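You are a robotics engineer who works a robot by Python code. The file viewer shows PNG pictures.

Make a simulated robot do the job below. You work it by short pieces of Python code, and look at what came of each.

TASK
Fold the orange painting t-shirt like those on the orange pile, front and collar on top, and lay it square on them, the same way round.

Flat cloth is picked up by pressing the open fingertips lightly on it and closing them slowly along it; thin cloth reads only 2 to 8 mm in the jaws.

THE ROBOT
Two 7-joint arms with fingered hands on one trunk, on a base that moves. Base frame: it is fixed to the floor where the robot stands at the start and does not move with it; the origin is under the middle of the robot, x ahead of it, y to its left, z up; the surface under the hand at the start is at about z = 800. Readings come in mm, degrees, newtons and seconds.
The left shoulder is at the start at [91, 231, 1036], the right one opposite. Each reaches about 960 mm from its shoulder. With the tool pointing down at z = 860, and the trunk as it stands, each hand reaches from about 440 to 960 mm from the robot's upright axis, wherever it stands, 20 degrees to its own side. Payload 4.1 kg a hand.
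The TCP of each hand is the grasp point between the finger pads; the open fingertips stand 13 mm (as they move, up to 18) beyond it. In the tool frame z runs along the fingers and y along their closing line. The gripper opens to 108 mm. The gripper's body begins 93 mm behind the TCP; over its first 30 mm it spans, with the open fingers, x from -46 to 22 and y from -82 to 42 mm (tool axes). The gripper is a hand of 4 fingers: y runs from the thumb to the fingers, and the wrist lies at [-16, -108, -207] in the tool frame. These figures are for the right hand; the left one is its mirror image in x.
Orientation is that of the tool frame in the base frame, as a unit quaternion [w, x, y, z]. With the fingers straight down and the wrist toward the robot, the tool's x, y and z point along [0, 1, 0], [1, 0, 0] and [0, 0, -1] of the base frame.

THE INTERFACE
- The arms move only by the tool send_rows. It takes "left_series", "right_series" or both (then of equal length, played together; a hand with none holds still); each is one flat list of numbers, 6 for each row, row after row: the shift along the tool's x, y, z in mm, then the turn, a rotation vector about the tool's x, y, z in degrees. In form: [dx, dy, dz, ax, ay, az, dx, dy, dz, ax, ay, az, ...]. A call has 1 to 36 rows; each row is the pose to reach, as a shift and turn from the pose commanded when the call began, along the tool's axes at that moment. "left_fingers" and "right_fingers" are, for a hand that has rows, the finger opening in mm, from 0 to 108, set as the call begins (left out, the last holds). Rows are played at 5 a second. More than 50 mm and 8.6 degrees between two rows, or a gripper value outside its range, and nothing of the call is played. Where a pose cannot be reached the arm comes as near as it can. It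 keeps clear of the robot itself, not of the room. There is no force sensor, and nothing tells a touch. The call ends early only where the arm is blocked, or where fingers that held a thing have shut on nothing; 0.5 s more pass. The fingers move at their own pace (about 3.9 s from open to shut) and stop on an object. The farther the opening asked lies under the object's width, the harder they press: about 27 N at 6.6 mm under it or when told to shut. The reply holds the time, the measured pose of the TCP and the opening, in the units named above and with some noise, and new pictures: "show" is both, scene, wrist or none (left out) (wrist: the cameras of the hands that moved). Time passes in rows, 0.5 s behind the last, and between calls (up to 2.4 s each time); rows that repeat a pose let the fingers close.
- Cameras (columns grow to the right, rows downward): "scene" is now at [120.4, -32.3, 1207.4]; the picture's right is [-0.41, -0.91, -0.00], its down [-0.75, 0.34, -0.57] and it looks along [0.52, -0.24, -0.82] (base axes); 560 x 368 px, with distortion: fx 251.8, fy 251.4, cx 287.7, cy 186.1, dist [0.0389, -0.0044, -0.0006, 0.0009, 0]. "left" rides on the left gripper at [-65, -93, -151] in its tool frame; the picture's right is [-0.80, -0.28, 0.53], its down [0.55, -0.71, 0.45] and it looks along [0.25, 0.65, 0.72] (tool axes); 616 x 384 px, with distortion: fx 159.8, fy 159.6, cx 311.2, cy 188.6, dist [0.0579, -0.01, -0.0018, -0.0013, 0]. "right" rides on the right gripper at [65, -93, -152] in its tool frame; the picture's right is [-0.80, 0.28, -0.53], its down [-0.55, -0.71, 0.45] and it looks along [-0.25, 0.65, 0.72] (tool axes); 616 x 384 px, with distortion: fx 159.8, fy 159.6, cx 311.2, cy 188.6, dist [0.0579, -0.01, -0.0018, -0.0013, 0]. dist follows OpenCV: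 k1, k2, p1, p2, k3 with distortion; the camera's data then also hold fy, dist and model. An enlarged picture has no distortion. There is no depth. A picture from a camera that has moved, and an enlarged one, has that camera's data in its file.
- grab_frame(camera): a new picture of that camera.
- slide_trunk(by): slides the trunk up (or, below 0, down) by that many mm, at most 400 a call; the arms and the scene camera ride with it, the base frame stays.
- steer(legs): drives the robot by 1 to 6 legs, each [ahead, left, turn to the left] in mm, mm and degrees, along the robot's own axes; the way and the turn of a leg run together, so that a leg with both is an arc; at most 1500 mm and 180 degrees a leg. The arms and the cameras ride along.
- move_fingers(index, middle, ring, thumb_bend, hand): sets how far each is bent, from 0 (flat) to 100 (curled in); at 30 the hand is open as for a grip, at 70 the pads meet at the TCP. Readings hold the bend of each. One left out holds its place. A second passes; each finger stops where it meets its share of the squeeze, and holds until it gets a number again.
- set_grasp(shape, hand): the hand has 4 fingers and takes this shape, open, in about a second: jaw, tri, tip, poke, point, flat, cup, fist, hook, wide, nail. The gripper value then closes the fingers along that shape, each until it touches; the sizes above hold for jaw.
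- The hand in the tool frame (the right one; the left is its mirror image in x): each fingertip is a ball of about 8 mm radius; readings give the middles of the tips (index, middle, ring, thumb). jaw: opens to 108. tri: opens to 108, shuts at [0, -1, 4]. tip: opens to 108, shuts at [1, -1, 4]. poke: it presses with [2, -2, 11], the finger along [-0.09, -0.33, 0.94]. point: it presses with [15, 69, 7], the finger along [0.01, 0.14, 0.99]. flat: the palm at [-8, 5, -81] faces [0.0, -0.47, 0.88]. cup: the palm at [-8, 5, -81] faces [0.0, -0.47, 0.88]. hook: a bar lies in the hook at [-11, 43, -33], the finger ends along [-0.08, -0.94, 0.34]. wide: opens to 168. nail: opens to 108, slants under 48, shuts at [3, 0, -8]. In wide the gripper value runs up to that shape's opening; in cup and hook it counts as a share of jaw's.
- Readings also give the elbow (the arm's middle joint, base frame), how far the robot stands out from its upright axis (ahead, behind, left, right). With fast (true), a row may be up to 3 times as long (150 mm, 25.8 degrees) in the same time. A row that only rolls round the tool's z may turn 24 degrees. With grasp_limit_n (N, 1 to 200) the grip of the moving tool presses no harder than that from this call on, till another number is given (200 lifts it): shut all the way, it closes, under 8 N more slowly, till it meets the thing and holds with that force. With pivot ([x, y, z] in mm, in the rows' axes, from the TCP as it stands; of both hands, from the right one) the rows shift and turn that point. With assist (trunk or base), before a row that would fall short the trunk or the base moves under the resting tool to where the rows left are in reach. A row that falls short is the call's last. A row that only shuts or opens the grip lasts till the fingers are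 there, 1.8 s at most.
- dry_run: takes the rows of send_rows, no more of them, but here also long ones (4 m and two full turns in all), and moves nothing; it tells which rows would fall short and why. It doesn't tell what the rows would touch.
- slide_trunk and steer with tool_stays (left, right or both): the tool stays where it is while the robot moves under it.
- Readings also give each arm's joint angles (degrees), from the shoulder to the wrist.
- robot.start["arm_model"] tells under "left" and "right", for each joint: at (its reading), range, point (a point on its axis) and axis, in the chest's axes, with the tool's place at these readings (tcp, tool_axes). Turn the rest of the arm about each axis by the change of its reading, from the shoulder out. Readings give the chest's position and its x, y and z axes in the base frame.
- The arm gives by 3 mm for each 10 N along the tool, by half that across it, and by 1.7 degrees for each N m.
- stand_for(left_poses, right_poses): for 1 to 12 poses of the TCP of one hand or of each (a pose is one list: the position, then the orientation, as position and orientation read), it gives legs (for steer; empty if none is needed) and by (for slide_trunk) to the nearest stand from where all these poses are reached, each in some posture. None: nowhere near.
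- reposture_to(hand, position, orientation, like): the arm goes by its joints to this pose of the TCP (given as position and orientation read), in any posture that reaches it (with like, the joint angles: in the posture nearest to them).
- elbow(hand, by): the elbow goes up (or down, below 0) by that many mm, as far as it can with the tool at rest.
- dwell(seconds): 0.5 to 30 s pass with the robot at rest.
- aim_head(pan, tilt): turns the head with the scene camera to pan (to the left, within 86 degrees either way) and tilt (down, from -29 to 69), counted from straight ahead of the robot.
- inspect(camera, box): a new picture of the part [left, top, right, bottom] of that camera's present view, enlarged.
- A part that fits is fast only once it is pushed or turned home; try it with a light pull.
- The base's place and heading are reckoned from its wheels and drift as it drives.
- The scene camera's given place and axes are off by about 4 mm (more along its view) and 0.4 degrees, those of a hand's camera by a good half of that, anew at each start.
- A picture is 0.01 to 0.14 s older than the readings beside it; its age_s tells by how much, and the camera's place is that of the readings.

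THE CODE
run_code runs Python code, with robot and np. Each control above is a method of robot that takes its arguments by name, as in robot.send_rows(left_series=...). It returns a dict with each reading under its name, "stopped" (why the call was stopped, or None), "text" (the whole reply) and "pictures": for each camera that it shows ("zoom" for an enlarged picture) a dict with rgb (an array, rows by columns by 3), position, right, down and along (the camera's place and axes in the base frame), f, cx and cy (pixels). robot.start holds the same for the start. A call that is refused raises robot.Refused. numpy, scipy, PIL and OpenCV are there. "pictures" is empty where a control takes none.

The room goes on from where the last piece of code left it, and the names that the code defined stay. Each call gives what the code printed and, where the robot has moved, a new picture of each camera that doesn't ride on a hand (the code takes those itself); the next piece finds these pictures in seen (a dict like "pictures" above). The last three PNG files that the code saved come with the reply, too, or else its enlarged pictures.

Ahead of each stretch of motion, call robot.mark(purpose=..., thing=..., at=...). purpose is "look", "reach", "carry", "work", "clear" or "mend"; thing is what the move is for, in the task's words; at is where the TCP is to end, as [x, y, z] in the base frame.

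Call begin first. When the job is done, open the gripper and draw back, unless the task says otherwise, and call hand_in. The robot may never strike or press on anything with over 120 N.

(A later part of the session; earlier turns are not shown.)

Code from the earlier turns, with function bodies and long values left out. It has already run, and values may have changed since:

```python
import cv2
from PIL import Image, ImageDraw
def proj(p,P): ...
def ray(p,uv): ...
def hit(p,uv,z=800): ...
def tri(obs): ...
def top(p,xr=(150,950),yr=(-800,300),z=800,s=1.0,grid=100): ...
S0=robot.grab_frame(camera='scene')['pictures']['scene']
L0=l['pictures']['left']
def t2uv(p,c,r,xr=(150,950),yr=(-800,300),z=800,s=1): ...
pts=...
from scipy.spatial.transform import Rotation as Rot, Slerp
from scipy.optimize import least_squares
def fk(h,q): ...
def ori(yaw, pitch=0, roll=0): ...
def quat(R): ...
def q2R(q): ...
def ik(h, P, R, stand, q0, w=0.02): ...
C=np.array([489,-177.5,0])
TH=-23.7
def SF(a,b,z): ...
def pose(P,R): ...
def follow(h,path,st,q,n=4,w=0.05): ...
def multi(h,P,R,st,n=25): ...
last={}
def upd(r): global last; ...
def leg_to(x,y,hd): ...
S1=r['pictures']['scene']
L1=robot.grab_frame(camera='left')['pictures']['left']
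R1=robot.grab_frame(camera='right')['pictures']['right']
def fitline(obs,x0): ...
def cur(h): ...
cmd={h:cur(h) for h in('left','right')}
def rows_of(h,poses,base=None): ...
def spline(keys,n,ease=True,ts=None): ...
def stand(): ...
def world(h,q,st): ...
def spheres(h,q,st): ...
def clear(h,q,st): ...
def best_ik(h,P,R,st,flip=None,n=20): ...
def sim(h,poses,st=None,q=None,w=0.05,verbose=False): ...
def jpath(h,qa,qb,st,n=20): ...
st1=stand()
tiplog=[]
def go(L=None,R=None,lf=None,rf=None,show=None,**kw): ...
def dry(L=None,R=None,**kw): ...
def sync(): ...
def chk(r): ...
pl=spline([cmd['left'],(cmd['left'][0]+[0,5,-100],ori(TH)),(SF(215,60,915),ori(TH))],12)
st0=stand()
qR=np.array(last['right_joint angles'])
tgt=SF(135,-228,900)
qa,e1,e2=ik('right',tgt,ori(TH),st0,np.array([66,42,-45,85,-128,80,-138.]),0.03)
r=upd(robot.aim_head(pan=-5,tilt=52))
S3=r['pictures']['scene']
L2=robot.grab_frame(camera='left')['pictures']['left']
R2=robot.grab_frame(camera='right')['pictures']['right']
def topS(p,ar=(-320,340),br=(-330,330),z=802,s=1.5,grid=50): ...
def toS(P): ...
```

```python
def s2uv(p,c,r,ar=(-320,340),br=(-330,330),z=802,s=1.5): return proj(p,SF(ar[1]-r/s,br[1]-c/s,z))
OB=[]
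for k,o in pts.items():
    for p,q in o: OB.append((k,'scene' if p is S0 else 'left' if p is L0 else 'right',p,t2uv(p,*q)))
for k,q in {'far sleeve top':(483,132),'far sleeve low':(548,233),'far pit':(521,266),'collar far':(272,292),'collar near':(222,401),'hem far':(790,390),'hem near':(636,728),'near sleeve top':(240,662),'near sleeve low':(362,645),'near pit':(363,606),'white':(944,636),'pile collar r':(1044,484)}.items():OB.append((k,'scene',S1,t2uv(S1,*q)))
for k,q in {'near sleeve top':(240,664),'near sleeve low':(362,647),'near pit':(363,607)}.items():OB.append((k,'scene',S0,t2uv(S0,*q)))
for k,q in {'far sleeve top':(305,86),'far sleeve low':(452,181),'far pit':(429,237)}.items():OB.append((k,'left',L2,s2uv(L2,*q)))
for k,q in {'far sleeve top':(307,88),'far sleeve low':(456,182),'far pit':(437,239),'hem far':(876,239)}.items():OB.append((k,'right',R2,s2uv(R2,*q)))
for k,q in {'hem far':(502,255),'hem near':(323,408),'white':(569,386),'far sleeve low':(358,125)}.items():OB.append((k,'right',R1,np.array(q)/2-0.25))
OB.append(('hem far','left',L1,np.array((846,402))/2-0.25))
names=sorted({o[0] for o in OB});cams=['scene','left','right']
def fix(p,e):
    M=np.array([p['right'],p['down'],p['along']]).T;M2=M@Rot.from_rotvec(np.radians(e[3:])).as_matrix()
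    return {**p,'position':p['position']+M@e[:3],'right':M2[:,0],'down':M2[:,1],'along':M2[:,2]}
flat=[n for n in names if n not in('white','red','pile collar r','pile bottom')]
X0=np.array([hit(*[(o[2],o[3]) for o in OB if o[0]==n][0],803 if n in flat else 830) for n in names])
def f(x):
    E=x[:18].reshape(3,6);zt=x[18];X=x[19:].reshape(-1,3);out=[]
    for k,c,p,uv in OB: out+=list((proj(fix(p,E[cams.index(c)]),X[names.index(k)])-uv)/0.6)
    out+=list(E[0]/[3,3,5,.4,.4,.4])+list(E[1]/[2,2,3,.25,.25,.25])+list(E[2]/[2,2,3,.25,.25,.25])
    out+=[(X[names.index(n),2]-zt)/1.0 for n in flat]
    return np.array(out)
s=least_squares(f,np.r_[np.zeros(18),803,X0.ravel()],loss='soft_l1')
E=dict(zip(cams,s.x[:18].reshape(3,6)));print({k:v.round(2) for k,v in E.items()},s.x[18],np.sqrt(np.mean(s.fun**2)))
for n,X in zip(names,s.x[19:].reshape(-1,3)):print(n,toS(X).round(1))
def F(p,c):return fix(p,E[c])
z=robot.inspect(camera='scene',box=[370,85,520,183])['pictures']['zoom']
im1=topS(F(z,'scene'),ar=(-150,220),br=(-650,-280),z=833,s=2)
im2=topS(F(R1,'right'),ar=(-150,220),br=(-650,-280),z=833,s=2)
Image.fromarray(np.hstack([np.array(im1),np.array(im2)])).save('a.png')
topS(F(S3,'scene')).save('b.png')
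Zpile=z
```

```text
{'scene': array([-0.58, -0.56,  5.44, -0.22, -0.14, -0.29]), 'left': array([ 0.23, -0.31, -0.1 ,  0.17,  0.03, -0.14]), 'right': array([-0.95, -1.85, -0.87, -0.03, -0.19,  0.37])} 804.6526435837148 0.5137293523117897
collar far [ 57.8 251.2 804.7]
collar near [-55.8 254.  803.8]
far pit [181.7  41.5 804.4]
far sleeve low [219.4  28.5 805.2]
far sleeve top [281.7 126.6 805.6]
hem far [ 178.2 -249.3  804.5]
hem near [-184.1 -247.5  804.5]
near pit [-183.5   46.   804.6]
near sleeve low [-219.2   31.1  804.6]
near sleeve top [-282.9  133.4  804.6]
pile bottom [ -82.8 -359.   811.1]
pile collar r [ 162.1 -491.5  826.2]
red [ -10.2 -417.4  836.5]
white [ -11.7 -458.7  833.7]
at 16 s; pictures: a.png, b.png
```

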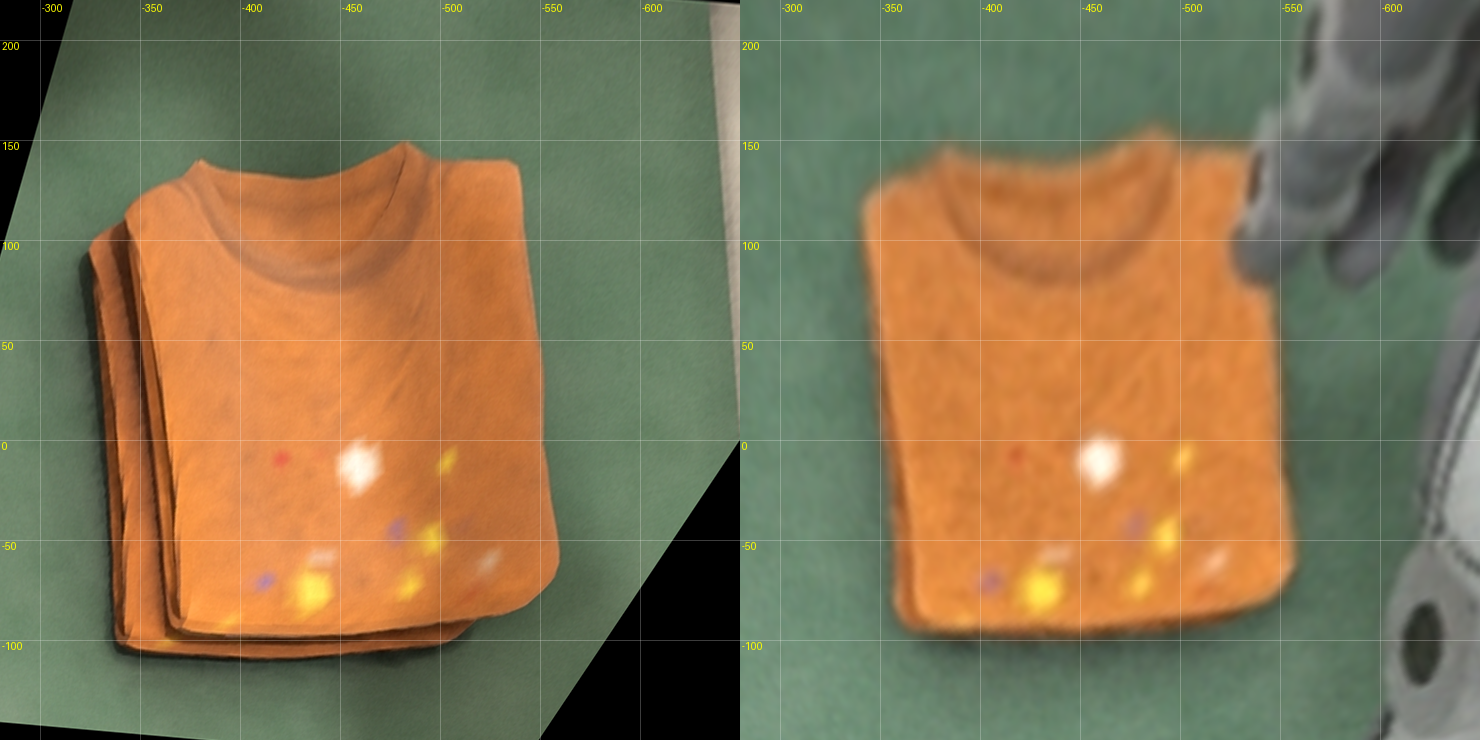

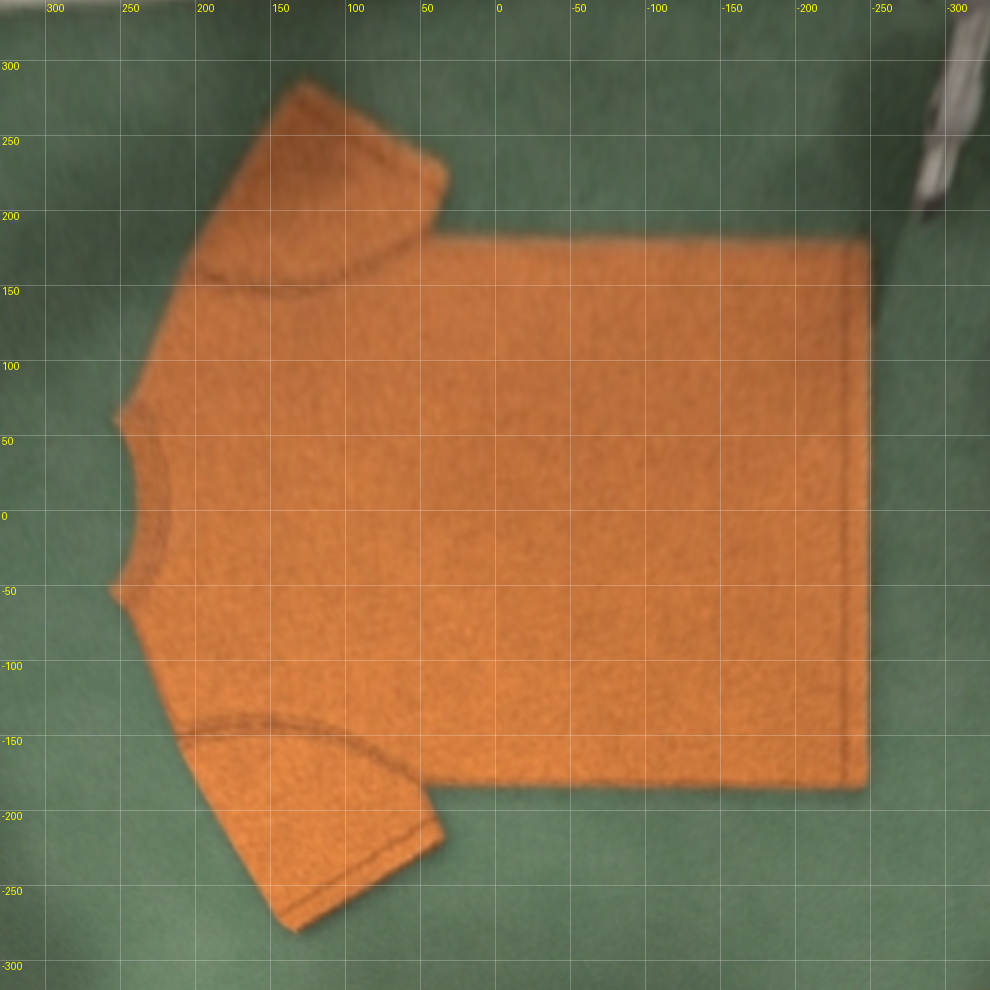

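```python
robot.mark(purpose='reach',thing='far sleeve tip and far hem corner of the orange t-shirt',at=[float(v) for v in SF(256,116,813)])
pl=spline([cmd['left'],(SF(254,116,845),ori(TH)),(SF(256,116,813),ori(TH))],13,ts=[0,0.6,1])
pr=spline([cmd['right'],(SF(159,-230,845),ori(TH)),(SF(161,-230,813),ori(TH))],13,ts=[0,0.6,1])
print(sim('left',pl)[1:],sim('right',pr)[1:])
def tipsS(h):
    P,R=cur(h);return np.array([toS(P+R@t) for t in np.array(last[h+'_fingertips'])]).round(1)
def handpics(name='c.png',scale=2,boxes=None):
    out=[];Z={}
    for h,box in(('left',[250,160,410,290]),('right',[206,160,366,290])):
        z=robot.inspect(camera=h,box=(boxes or {}).get(h,box))['pictures']['zoom'];out.append(z['rgb']);Z[h]=z
    Image.fromarray(np.hstack(out)).save(name);return Z
if dry(L=pl,R=pr):
    r=go(L=pl,R=pr,lf=40,rf=40)
    for h in('left','right'):print(h,last[h+'_fingertips'],last[h+'_bend'],'\n',tipsS(h))
    handpics()
```

```text
(0, {'side': (723, 'cam', 7), 'back': (13, 'knuckle', 8), 'shelf': (60, 'wrist', 0), 'table': (30, 'knuckle', 12)}) (0, {'side': (188, 'upper', 0), 'back': (131, 'knuckle', 11), 'shelf': (116, 'wrist', 0), 'table': (30, 'knuckle', 12)})
every row is in reach
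left pos [ 769.9 -174.   813.9] err [-0.1  0.2  0.9] ang 0.3 w 40.5 q [ 77  34 -76  69  53 -60  61] chest 1072.3
right pos [ 543.5 -452.9  815. ] err [-0.5 -0.1  2. ] ang 0.2 w 39.1 q [  60   48  -44   78 -129   71 -144] chest 1072.3
left [[-8.8, 28.7, 3.7], [10.3, 26.7, 3.8], [26.9, 29.4, -0.2], [1.8, -27.2, 2.9]] [55.0, 55.0, 55.0, 55.0] 
 [[284.5 107.3 810.3]
 [282.5 126.4 810.2]
 [285.2 143.  814.3]
 [228.6 117.9 810.9]]
right [[7.9, 28.4, 5.2], [-10.8, 28.2, 4.1], [-27.3, 28.4, -0.1], [-1.7, -27.8, 3.9]] [55.0, 55.0, 55.0, 56.0] 
 [[ 189.  -222.4  809.7]
 [ 188.8 -241.1  810.8]
 [ 189.  -257.6  815. ]
 [ 132.8 -232.   811.2]]
at 19 s; pictures: scene, c.png
```

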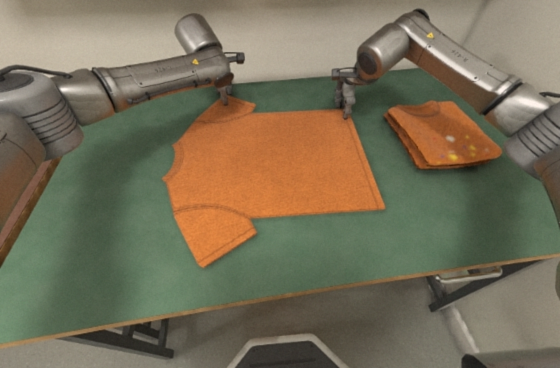

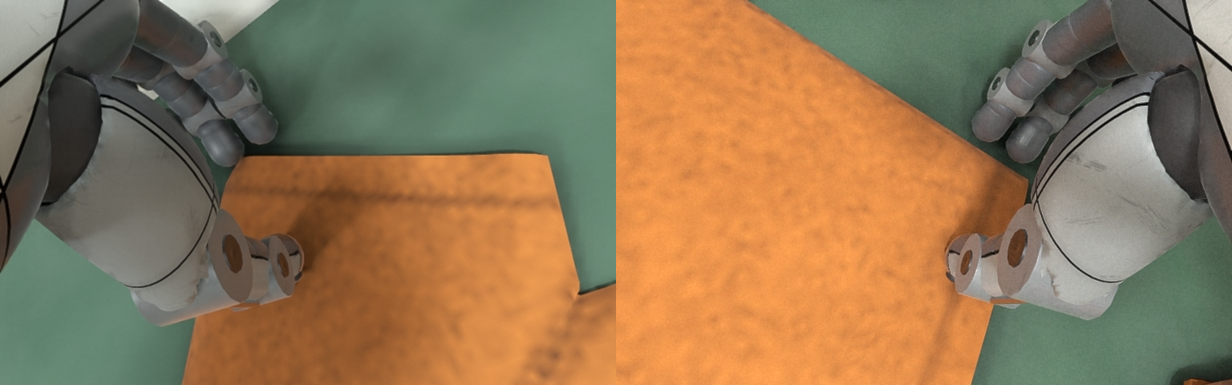

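```python
robot.mark(purpose='work',thing='pinch the far edge of the orange t-shirt',at=[float(v) for v in SF(242,116,811)])
pl=[(SF(256-14*min(1,(i+1)/7),116,811),ori(TH)) for i in range(9)]
pr=[(SF(161-15*min(1,(i+1)/7),-230,812),ori(TH)) for i in range(9)]
r=go(L=pl,R=pr,lf=0,rf=0)
for h in('left','right'):print(h,last[h+'_fingertips'],last[h+'_bend'],'\n',tipsS(h))
handpics();
```

```text
left pos [ 757.  -167.7  814.8] err [-0.2  0.9  3.8] ang 0.2 w 0.0 q [ 76  36 -75  73  52 -62  63] chest 1072.4
right pos [ 529.9 -446.8  815. ] err [-0.3 -0.   3. ] ang 0.1 w 0.0 q [  58   49  -42   82 -130   72 -143] chest 1072.4
left [[-9.0, 2.6, 4.0], [8.1, 1.2, 4.9], [26.8, 1.0, 0.5], [0.1, -10.3, 4.1]] [70.0, 71.0, 71.0, 70.0] 
 [[244.1 107.7 810.8]
 [242.7 124.8 809.9]
 [242.4 143.5 814.4]
 [231.2 116.8 810.7]]
right [[9.1, 1.3, 4.6], [-11.1, 3.0, 4.6], [-27.6, 0.6, 0.4], [0.4, -13.8, 2.8]] [70.0, 71.0, 71.0, 67.0] 
 [[ 147.  -221.   810.4]
 [ 148.7 -241.2  810.4]
 [ 146.3 -257.7  814.6]
 [ 131.9 -229.8  812.2]]
at 22 s; pictures: scene, c.png
```

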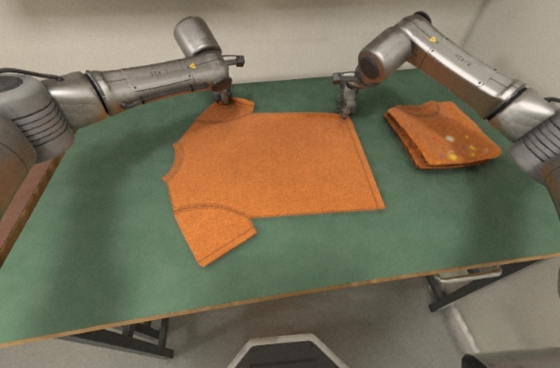

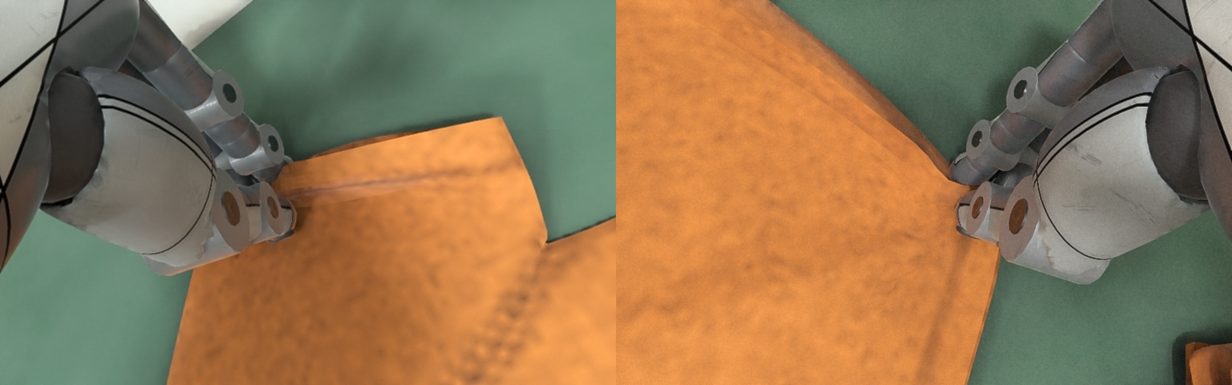

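```python
def arc(a0,a1,b0,b1,z0,z1,H,u):
    th=np.pi*u;k=1-0.13*np.sin(2*th)**2
    am=(a0+a1)/2;ra=(a0-a1)/2
    return SF(am+ra*np.cos(th)*k,b0+(b1-b0)*u,z0+(z1-z0)*u+H*np.sin(th)*k)
fL=lambda u:(arc(242,-42,116,116,814,826,132,u),ori(TH,32*u))
fR=lambda u:(arc(146,52,-230,-230,814,824,40,u),ori(TH+8*u,28*u))
us=np.linspace(0,1,25)[1:]
print(sim('left',[fL(u) for u in us])[1:],sim('right',[fR(u) for u in us]))
dry(L=[fL(u) for u in us],R=[fR(u) for u in us])
robot.mark(purpose='work',thing='fold the far side of the orange t-shirt in',at=[float(v) for v in fL(1)[0]])
r=go(L=[fL(u) for u in us[:8]],R=[fR(u) for u in us[:8]])
handpics(boxes={'left':[230,130,530,375],'right':[86,130,386,375]});
z=robot.inspect(camera='scene',box=[150,50,400,215])['pictures']['zoom'];Image.fromarray(z['rgb']).resize((1120,738),Image.LANCZOS).save('a.png')
```

```text
(0, {'side': (725, 'cam', 0), 'back': (30, 'knuckle', 0), 'shelf': (110, 'wrist', 4), 'table': (49, 'knuckle', 0)}) (array([  36.72304255,   61.92340545,  -35.46801641,  119.00192234,
       -156.65475637,   57.11776891, -123.4528722 ]), 0, {'side': (113, 'upper', 22), 'back': (148, 'knuckle', 0), 'shelf': (180, 'wrist', 0), 'table': (37, 'knuckle', 0)})
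every row is in reach
left pos [ 684.8 -136.9  921. ] err [-1.1  0.3 -0.2] ang 0.3 w 0.0 q [ 77  49 -71 104  41 -74  78] chest 1072.3
right pos [ 506.1 -436.4  848.1] err [-0.5  0.  -0.5] ang 0.3 w 0.0 q [  55   56  -40   96 -134   69 -137] chest 1072.3
at 25 s; pictures: scene, c.png, a.png
```

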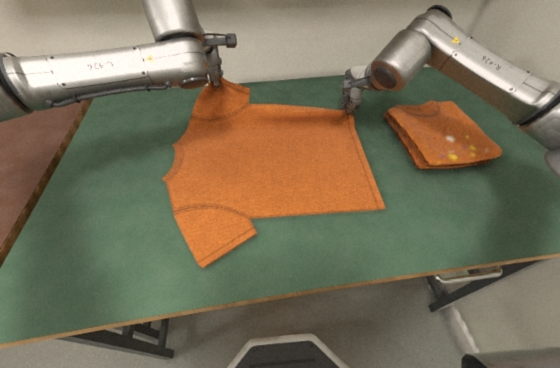

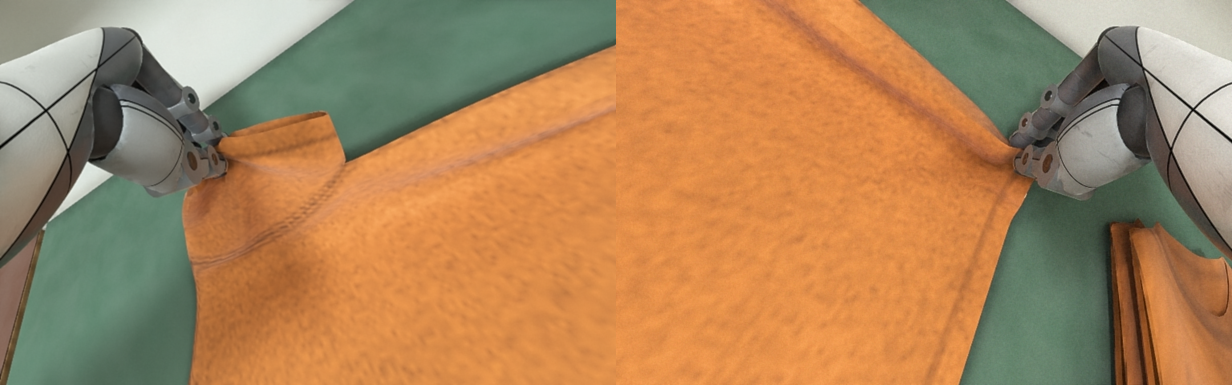

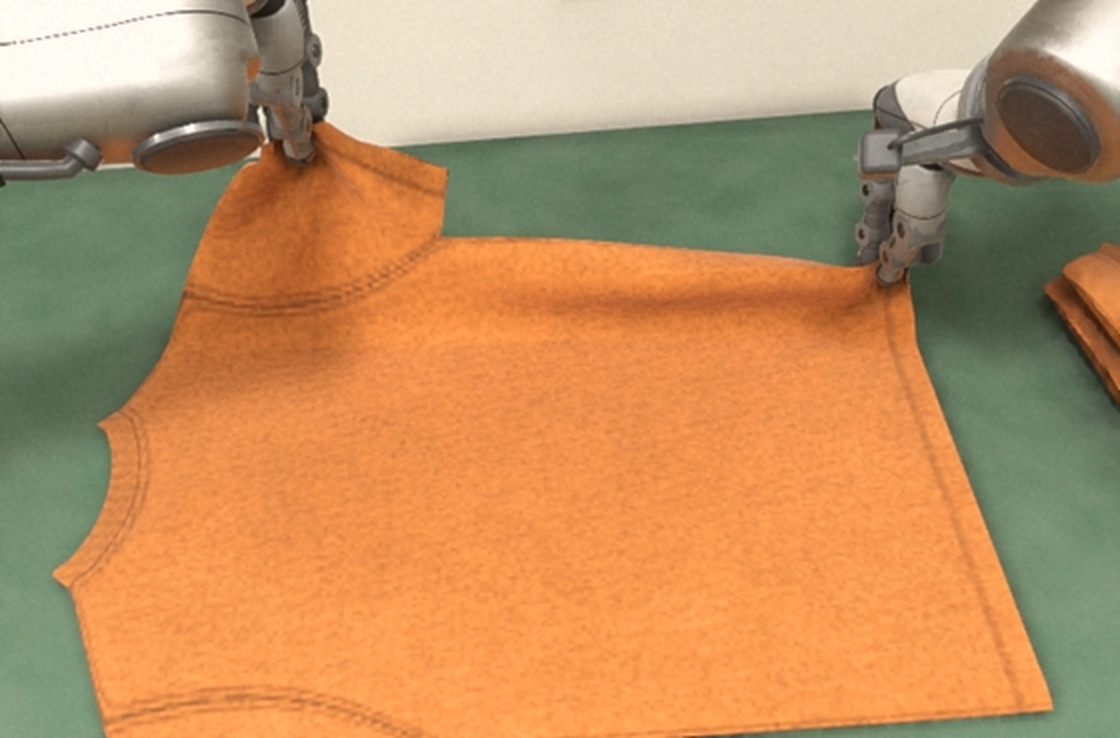

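```python
r=go(L=[fL(u) for u in us[8:19]],R=[fR(u) for u in us[8:19]])
def look(box=[130,50,430,247],hb={'left':[230,100,580,380],'right':[36,100,386,380]}):
    Z=handpics(boxes=hb)
    z=robot.inspect(camera='scene',box=box)['pictures']['zoom'];Image.fromarray(z['rgb']).resize((1120,738),Image.LANCZOS).save('a.png');Z['scene']=z
    return Z
Z=look()
```

```text
left pos [536.  -71.7 894. ] err [-0.5 -0.  -0.1] ang 0.2 w 0.0 q [ 66  55 -79 138  10 -93  99] chest 1071.5
right pos [ 456.8 -414.3  843.1] err [-0.4  0.4 -0.2] ang 0.5 w 0.0 q [  44   62  -37  115 -146   62 -126] chest 1071.5
at 28 s; pictures: scene, c.png, a.png
```

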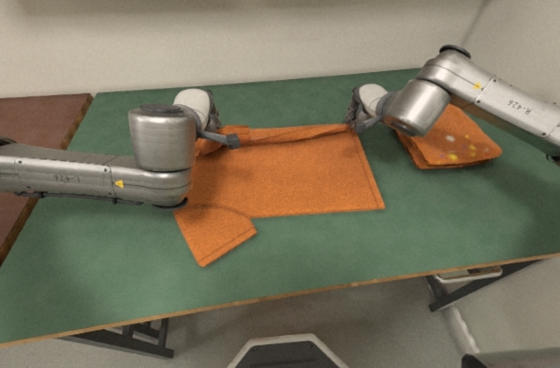

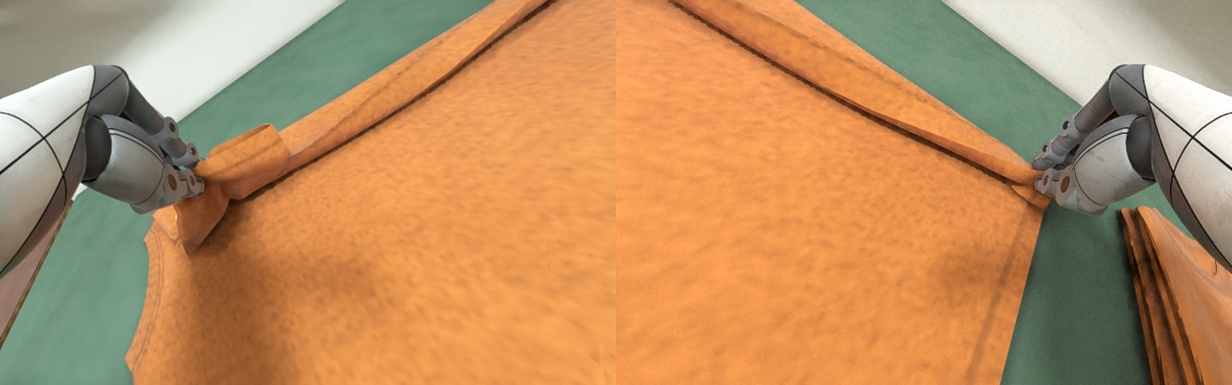

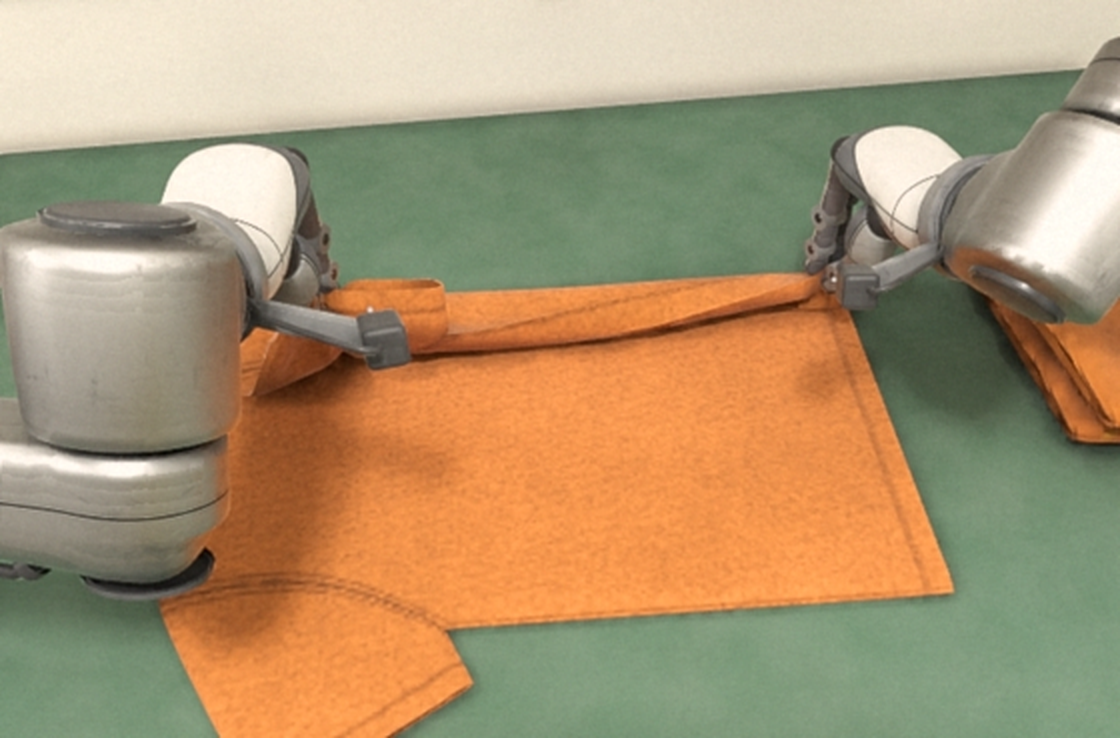

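```python
topS(F(Z['scene'],'scene'),ar=(-120,220),br=(-300,300),z=812,s=2).save('a.png')
zl=robot.inspect(camera='left',box=[270,60,590,300])['pictures']['zoom'];zr=robot.inspect(camera='right',box=[26,60,346,300])['pictures']['zoom']
Image.fromarray(zl['rgb']).resize((1232,768),Image.LANCZOS).save('b.png');Image.fromarray(zr['rgb']).resize((1232,768),Image.LANCZOS).save('c.png')
print(toS(cur('left')[0]),toS(cur('right')[0]))
```

```text
[5.10067117e-01 1.15768648e+02 8.94000000e+02] [  65.69689801 -229.77162051  843.1       ]
at 28 s; pictures: a.png, b.png, c.png
```

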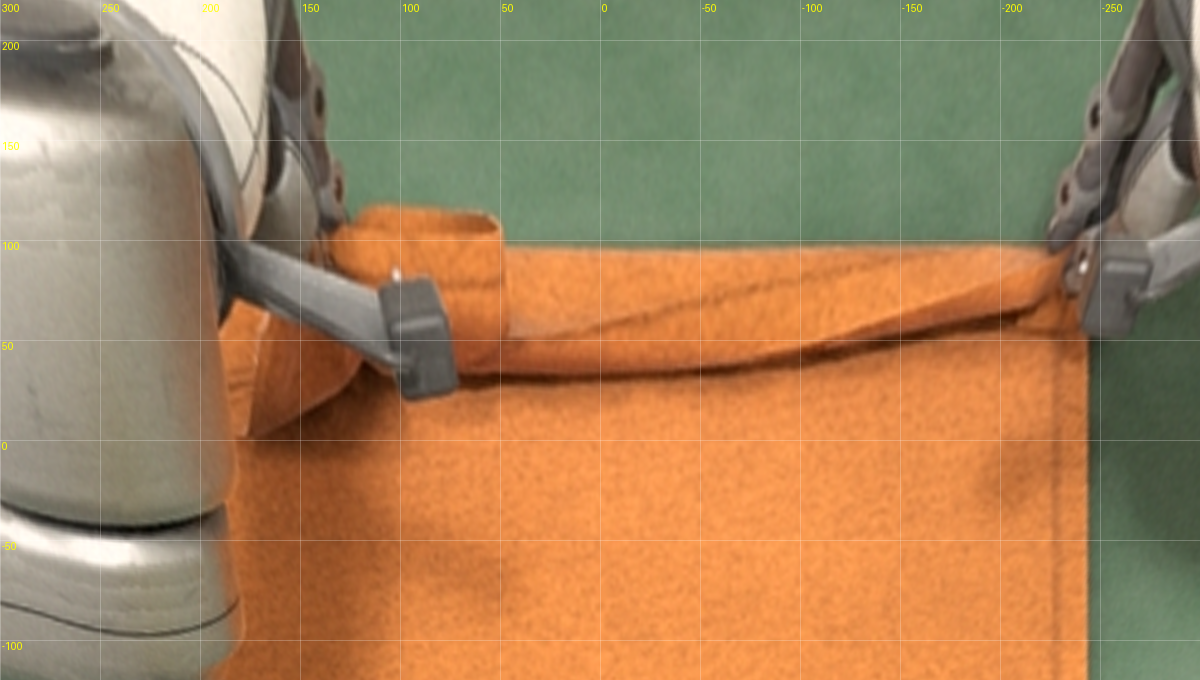

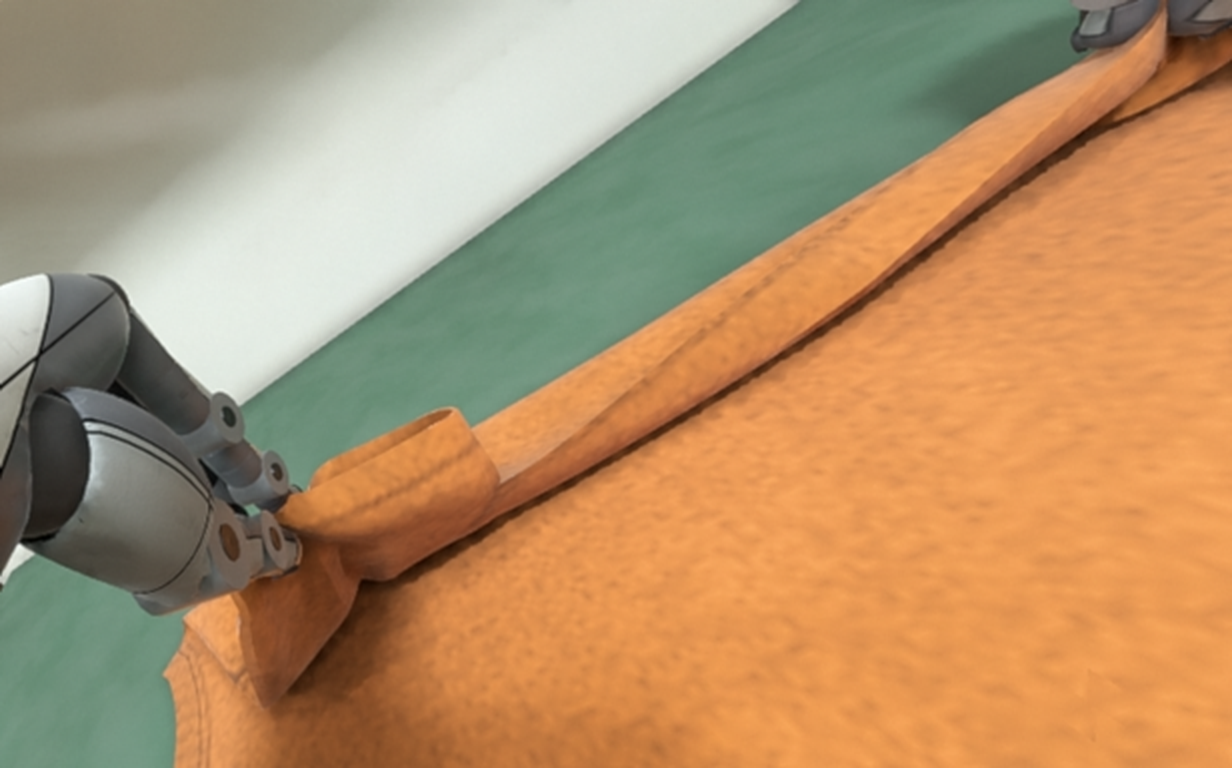

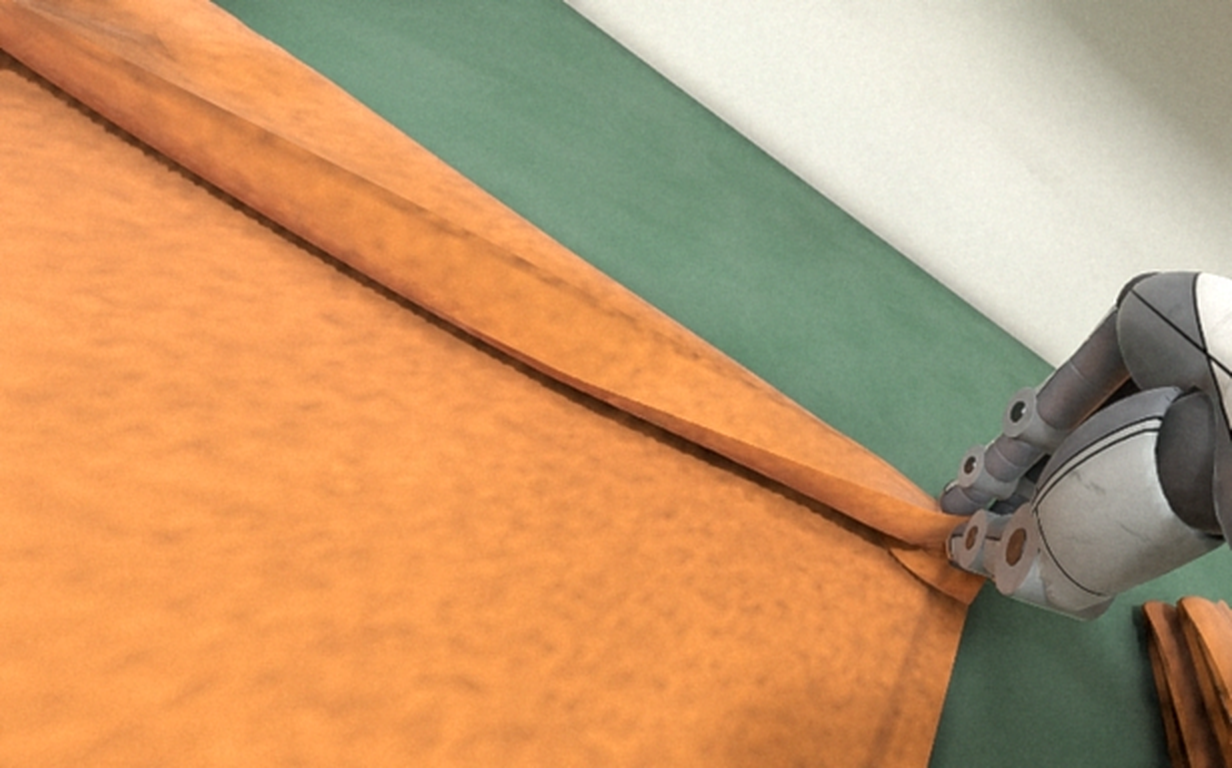

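```python
pl=spline([cmd['left'],(SF(-30,119,858),ori(TH,30)),(SF(-46,121,828),ori(TH,34))],7)
pr=spline([cmd['right'],(SF(54,-236,835),ori(TH+10,28)),(SF(48,-240,825),ori(TH+12,34))],7)
print(sim('left',pl),sim('right',pr))
if dry(L=pl,R=pr):
    r=go(L=pl,R=pr)
def look2(z=810,ar=(-150,200),br=(-300,300),bl=[270,60,590,300],brr=[26,60,346,300],box=[130,60,430,257]):
    zs=robot.inspect(camera='scene',box=box)['pictures']['zoom']
    topS(F(zs,'scene'),ar=ar,br=br,z=z,s=2).save('a.png')
    zl=robot.inspect(camera='left',box=bl)['pictures']['zoom'];zr=robot.inspect(camera='right',box=brr)['pictures']['zoom']
    Image.fromarray(zl['rgb']).resize((1232,768),Image.LANCZOS).save('b.png');Image.fromarray(zr['rgb']).resize((1232,768),Image.LANCZOS).save('c.png')
    return zs,zl,zr
Z=look2()
```

```text
(array([ 55.11489876,  51.90451969, -90.89142385, 137.50637372,
       -17.02387776, -97.26112336, 103.28342634]), 0, {'side': (744, 'cam', 0), 'back': (300, 'knuckle', 0), 'shelf': (287, 'hand', 0), 'table': (52, 'knuckle', 6)}) (array([  30.83029498,   64.13180295,  -32.41333067,  120.20021276,
       -161.        ,   47.22356913, -123.28610317]), 0, {'side': (100, 'upper', 5), 'back': (251, 'knuckle', 0), 'shelf': (309, 'wrist', 0), 'table': (49, 'knuckle', 6)})
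every row is in reach
left pos [495.1 -47.1 828.6] err [-0.4  1.1  0.6] ang 0.2 w 0.0 q [ 55  52 -90 138 -18 -98 103] chest 1071.3
right pos [ 436.1 -416.   825. ] err [-0.4  0.6  0. ] ang 0.2 w 0.0 q [  32   65  -34  121 -161   48 -122] chest 1071.3
at 30 s; pictures: scene, a.png, b.png, c.png
```

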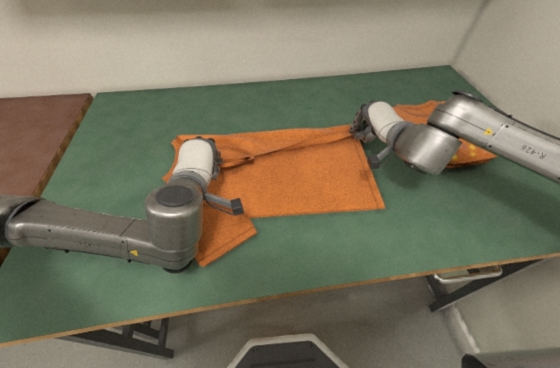

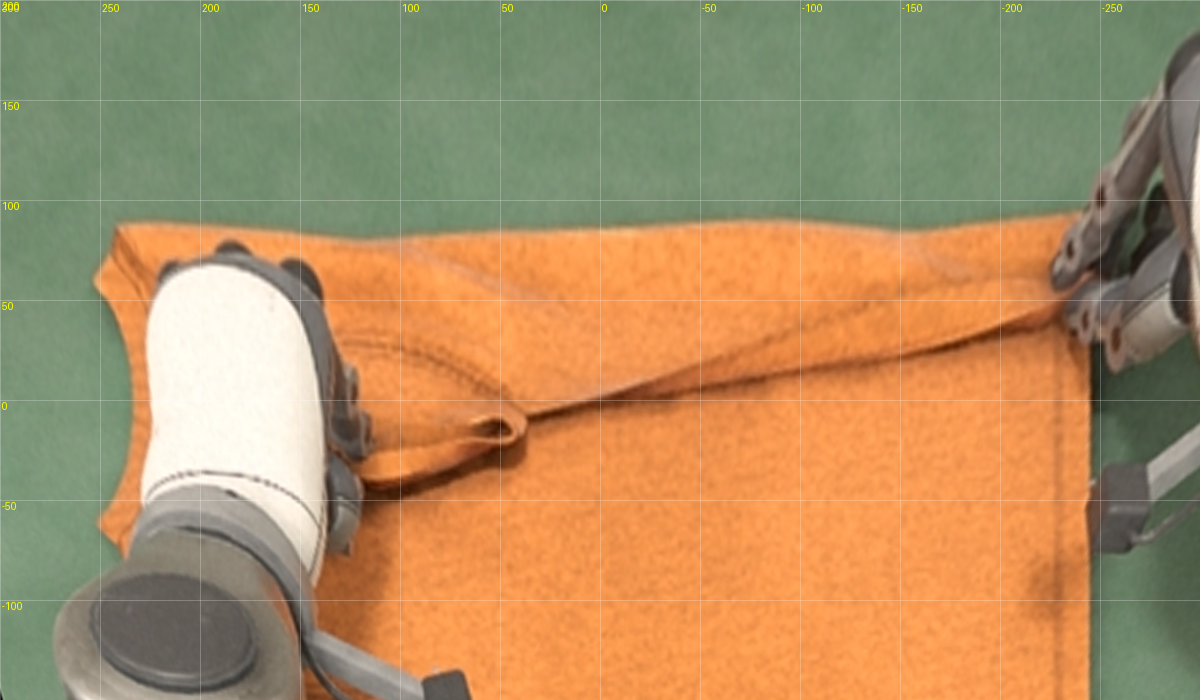

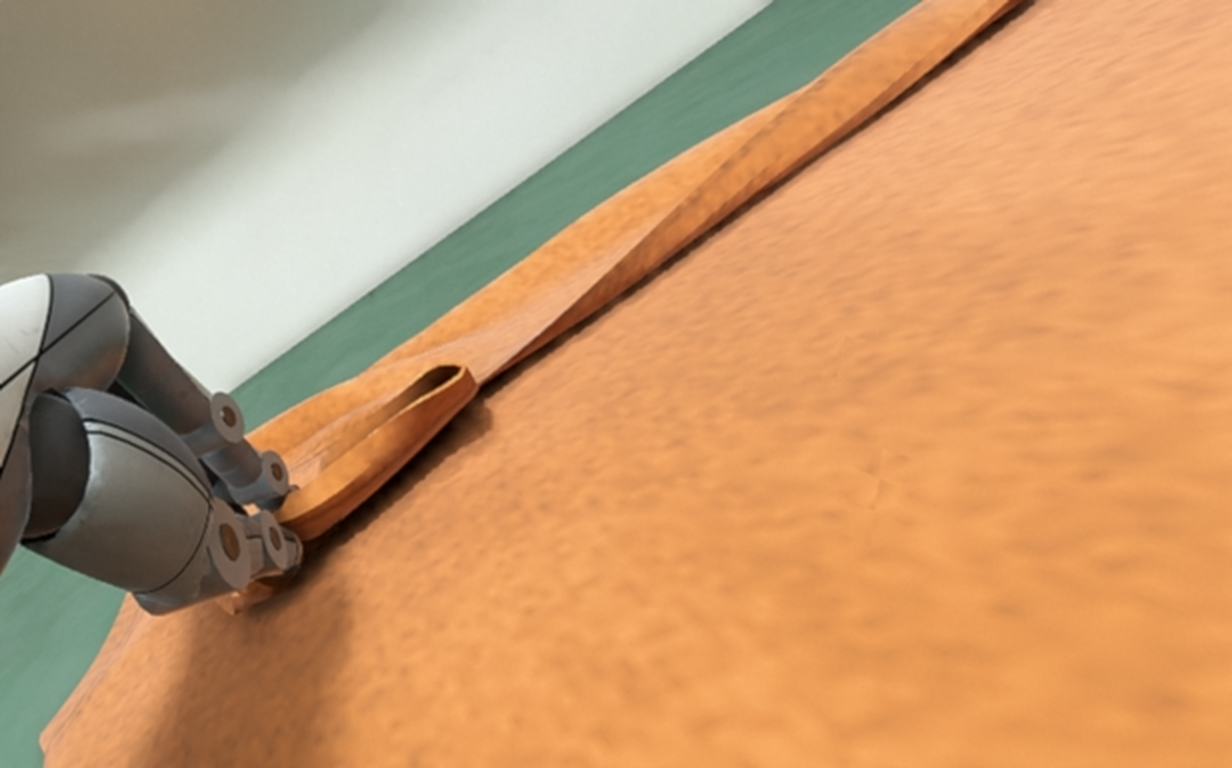

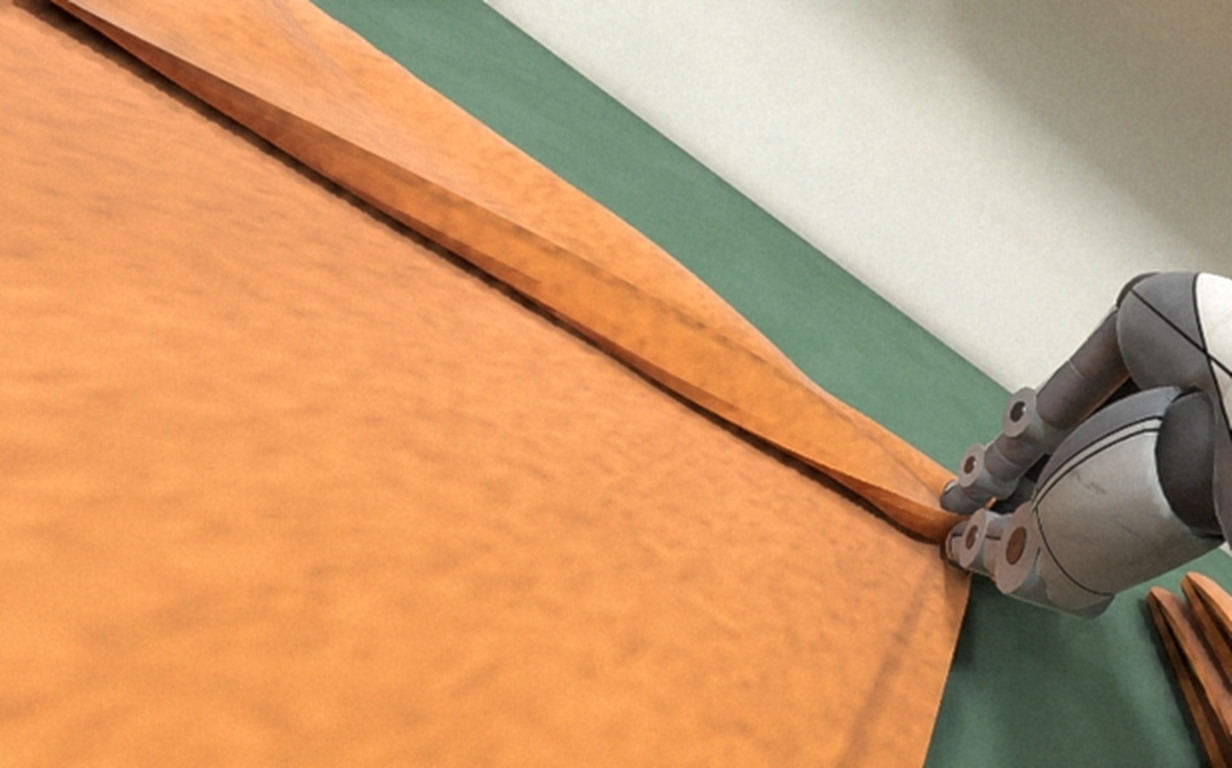

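```python
print(tipsS('left'),tipsS('right'))
robot.mark(purpose='clear',thing='far flap of the orange t-shirt',at=[float(v) for v in SF(-40,120,832)])
pl=spline([cmd['left'],(SF(-36,119,829),ori(TH,30)),(SF(-40,119,831),ori(TH,22))],7)
pr=spline([cmd['right'],(SF(49,-236,827),ori(TH+10,28)),(SF(44,-234,828),ori(TH+8,18))],7)
r=go(L=pl,R=pr,lf=28,rf=28)
print(tipsS('left'),tipsS('right'))
Z=look2()
```

```text
[[-43.3 111.3 826.3]
 [-43.  132.6 823.6]
 [-45.7 148.7 828.7]
 [-52.7 120.1 819.7]] [[  50.6 -229.   822.3]
 [  53.8 -246.9  822.9]
 [  53.9 -266.5  825. ]
 [  41.  -239.6  816.9]]
left pos [500.4 -51.6 831. ] err [ 0.2  0.9 -0. ] ang 0.3 w 28.6 q [ 59  54 -84 140   3 -95 101] chest 1071.8
right pos [ 434.9 -410.1  828.2] err [-0.3 -0.6  0.2] ang 0.2 w 29.6 q [  44   64  -39  116 -142   62 -128] chest 1071.8
[[-18.  111.  835.3]
 [-19.1 129.6 835.2]
 [-20.1 147.1 839.6]
 [-59.4 120.6 819.8]] [[  65.4 -222.3  830.2]
 [  66.3 -242.   830.5]
 [  67.9 -258.   835.2]
 [  23.  -238.7  818.8]]
at 33 s; pictures: scene, a.png, b.png, c.png
```

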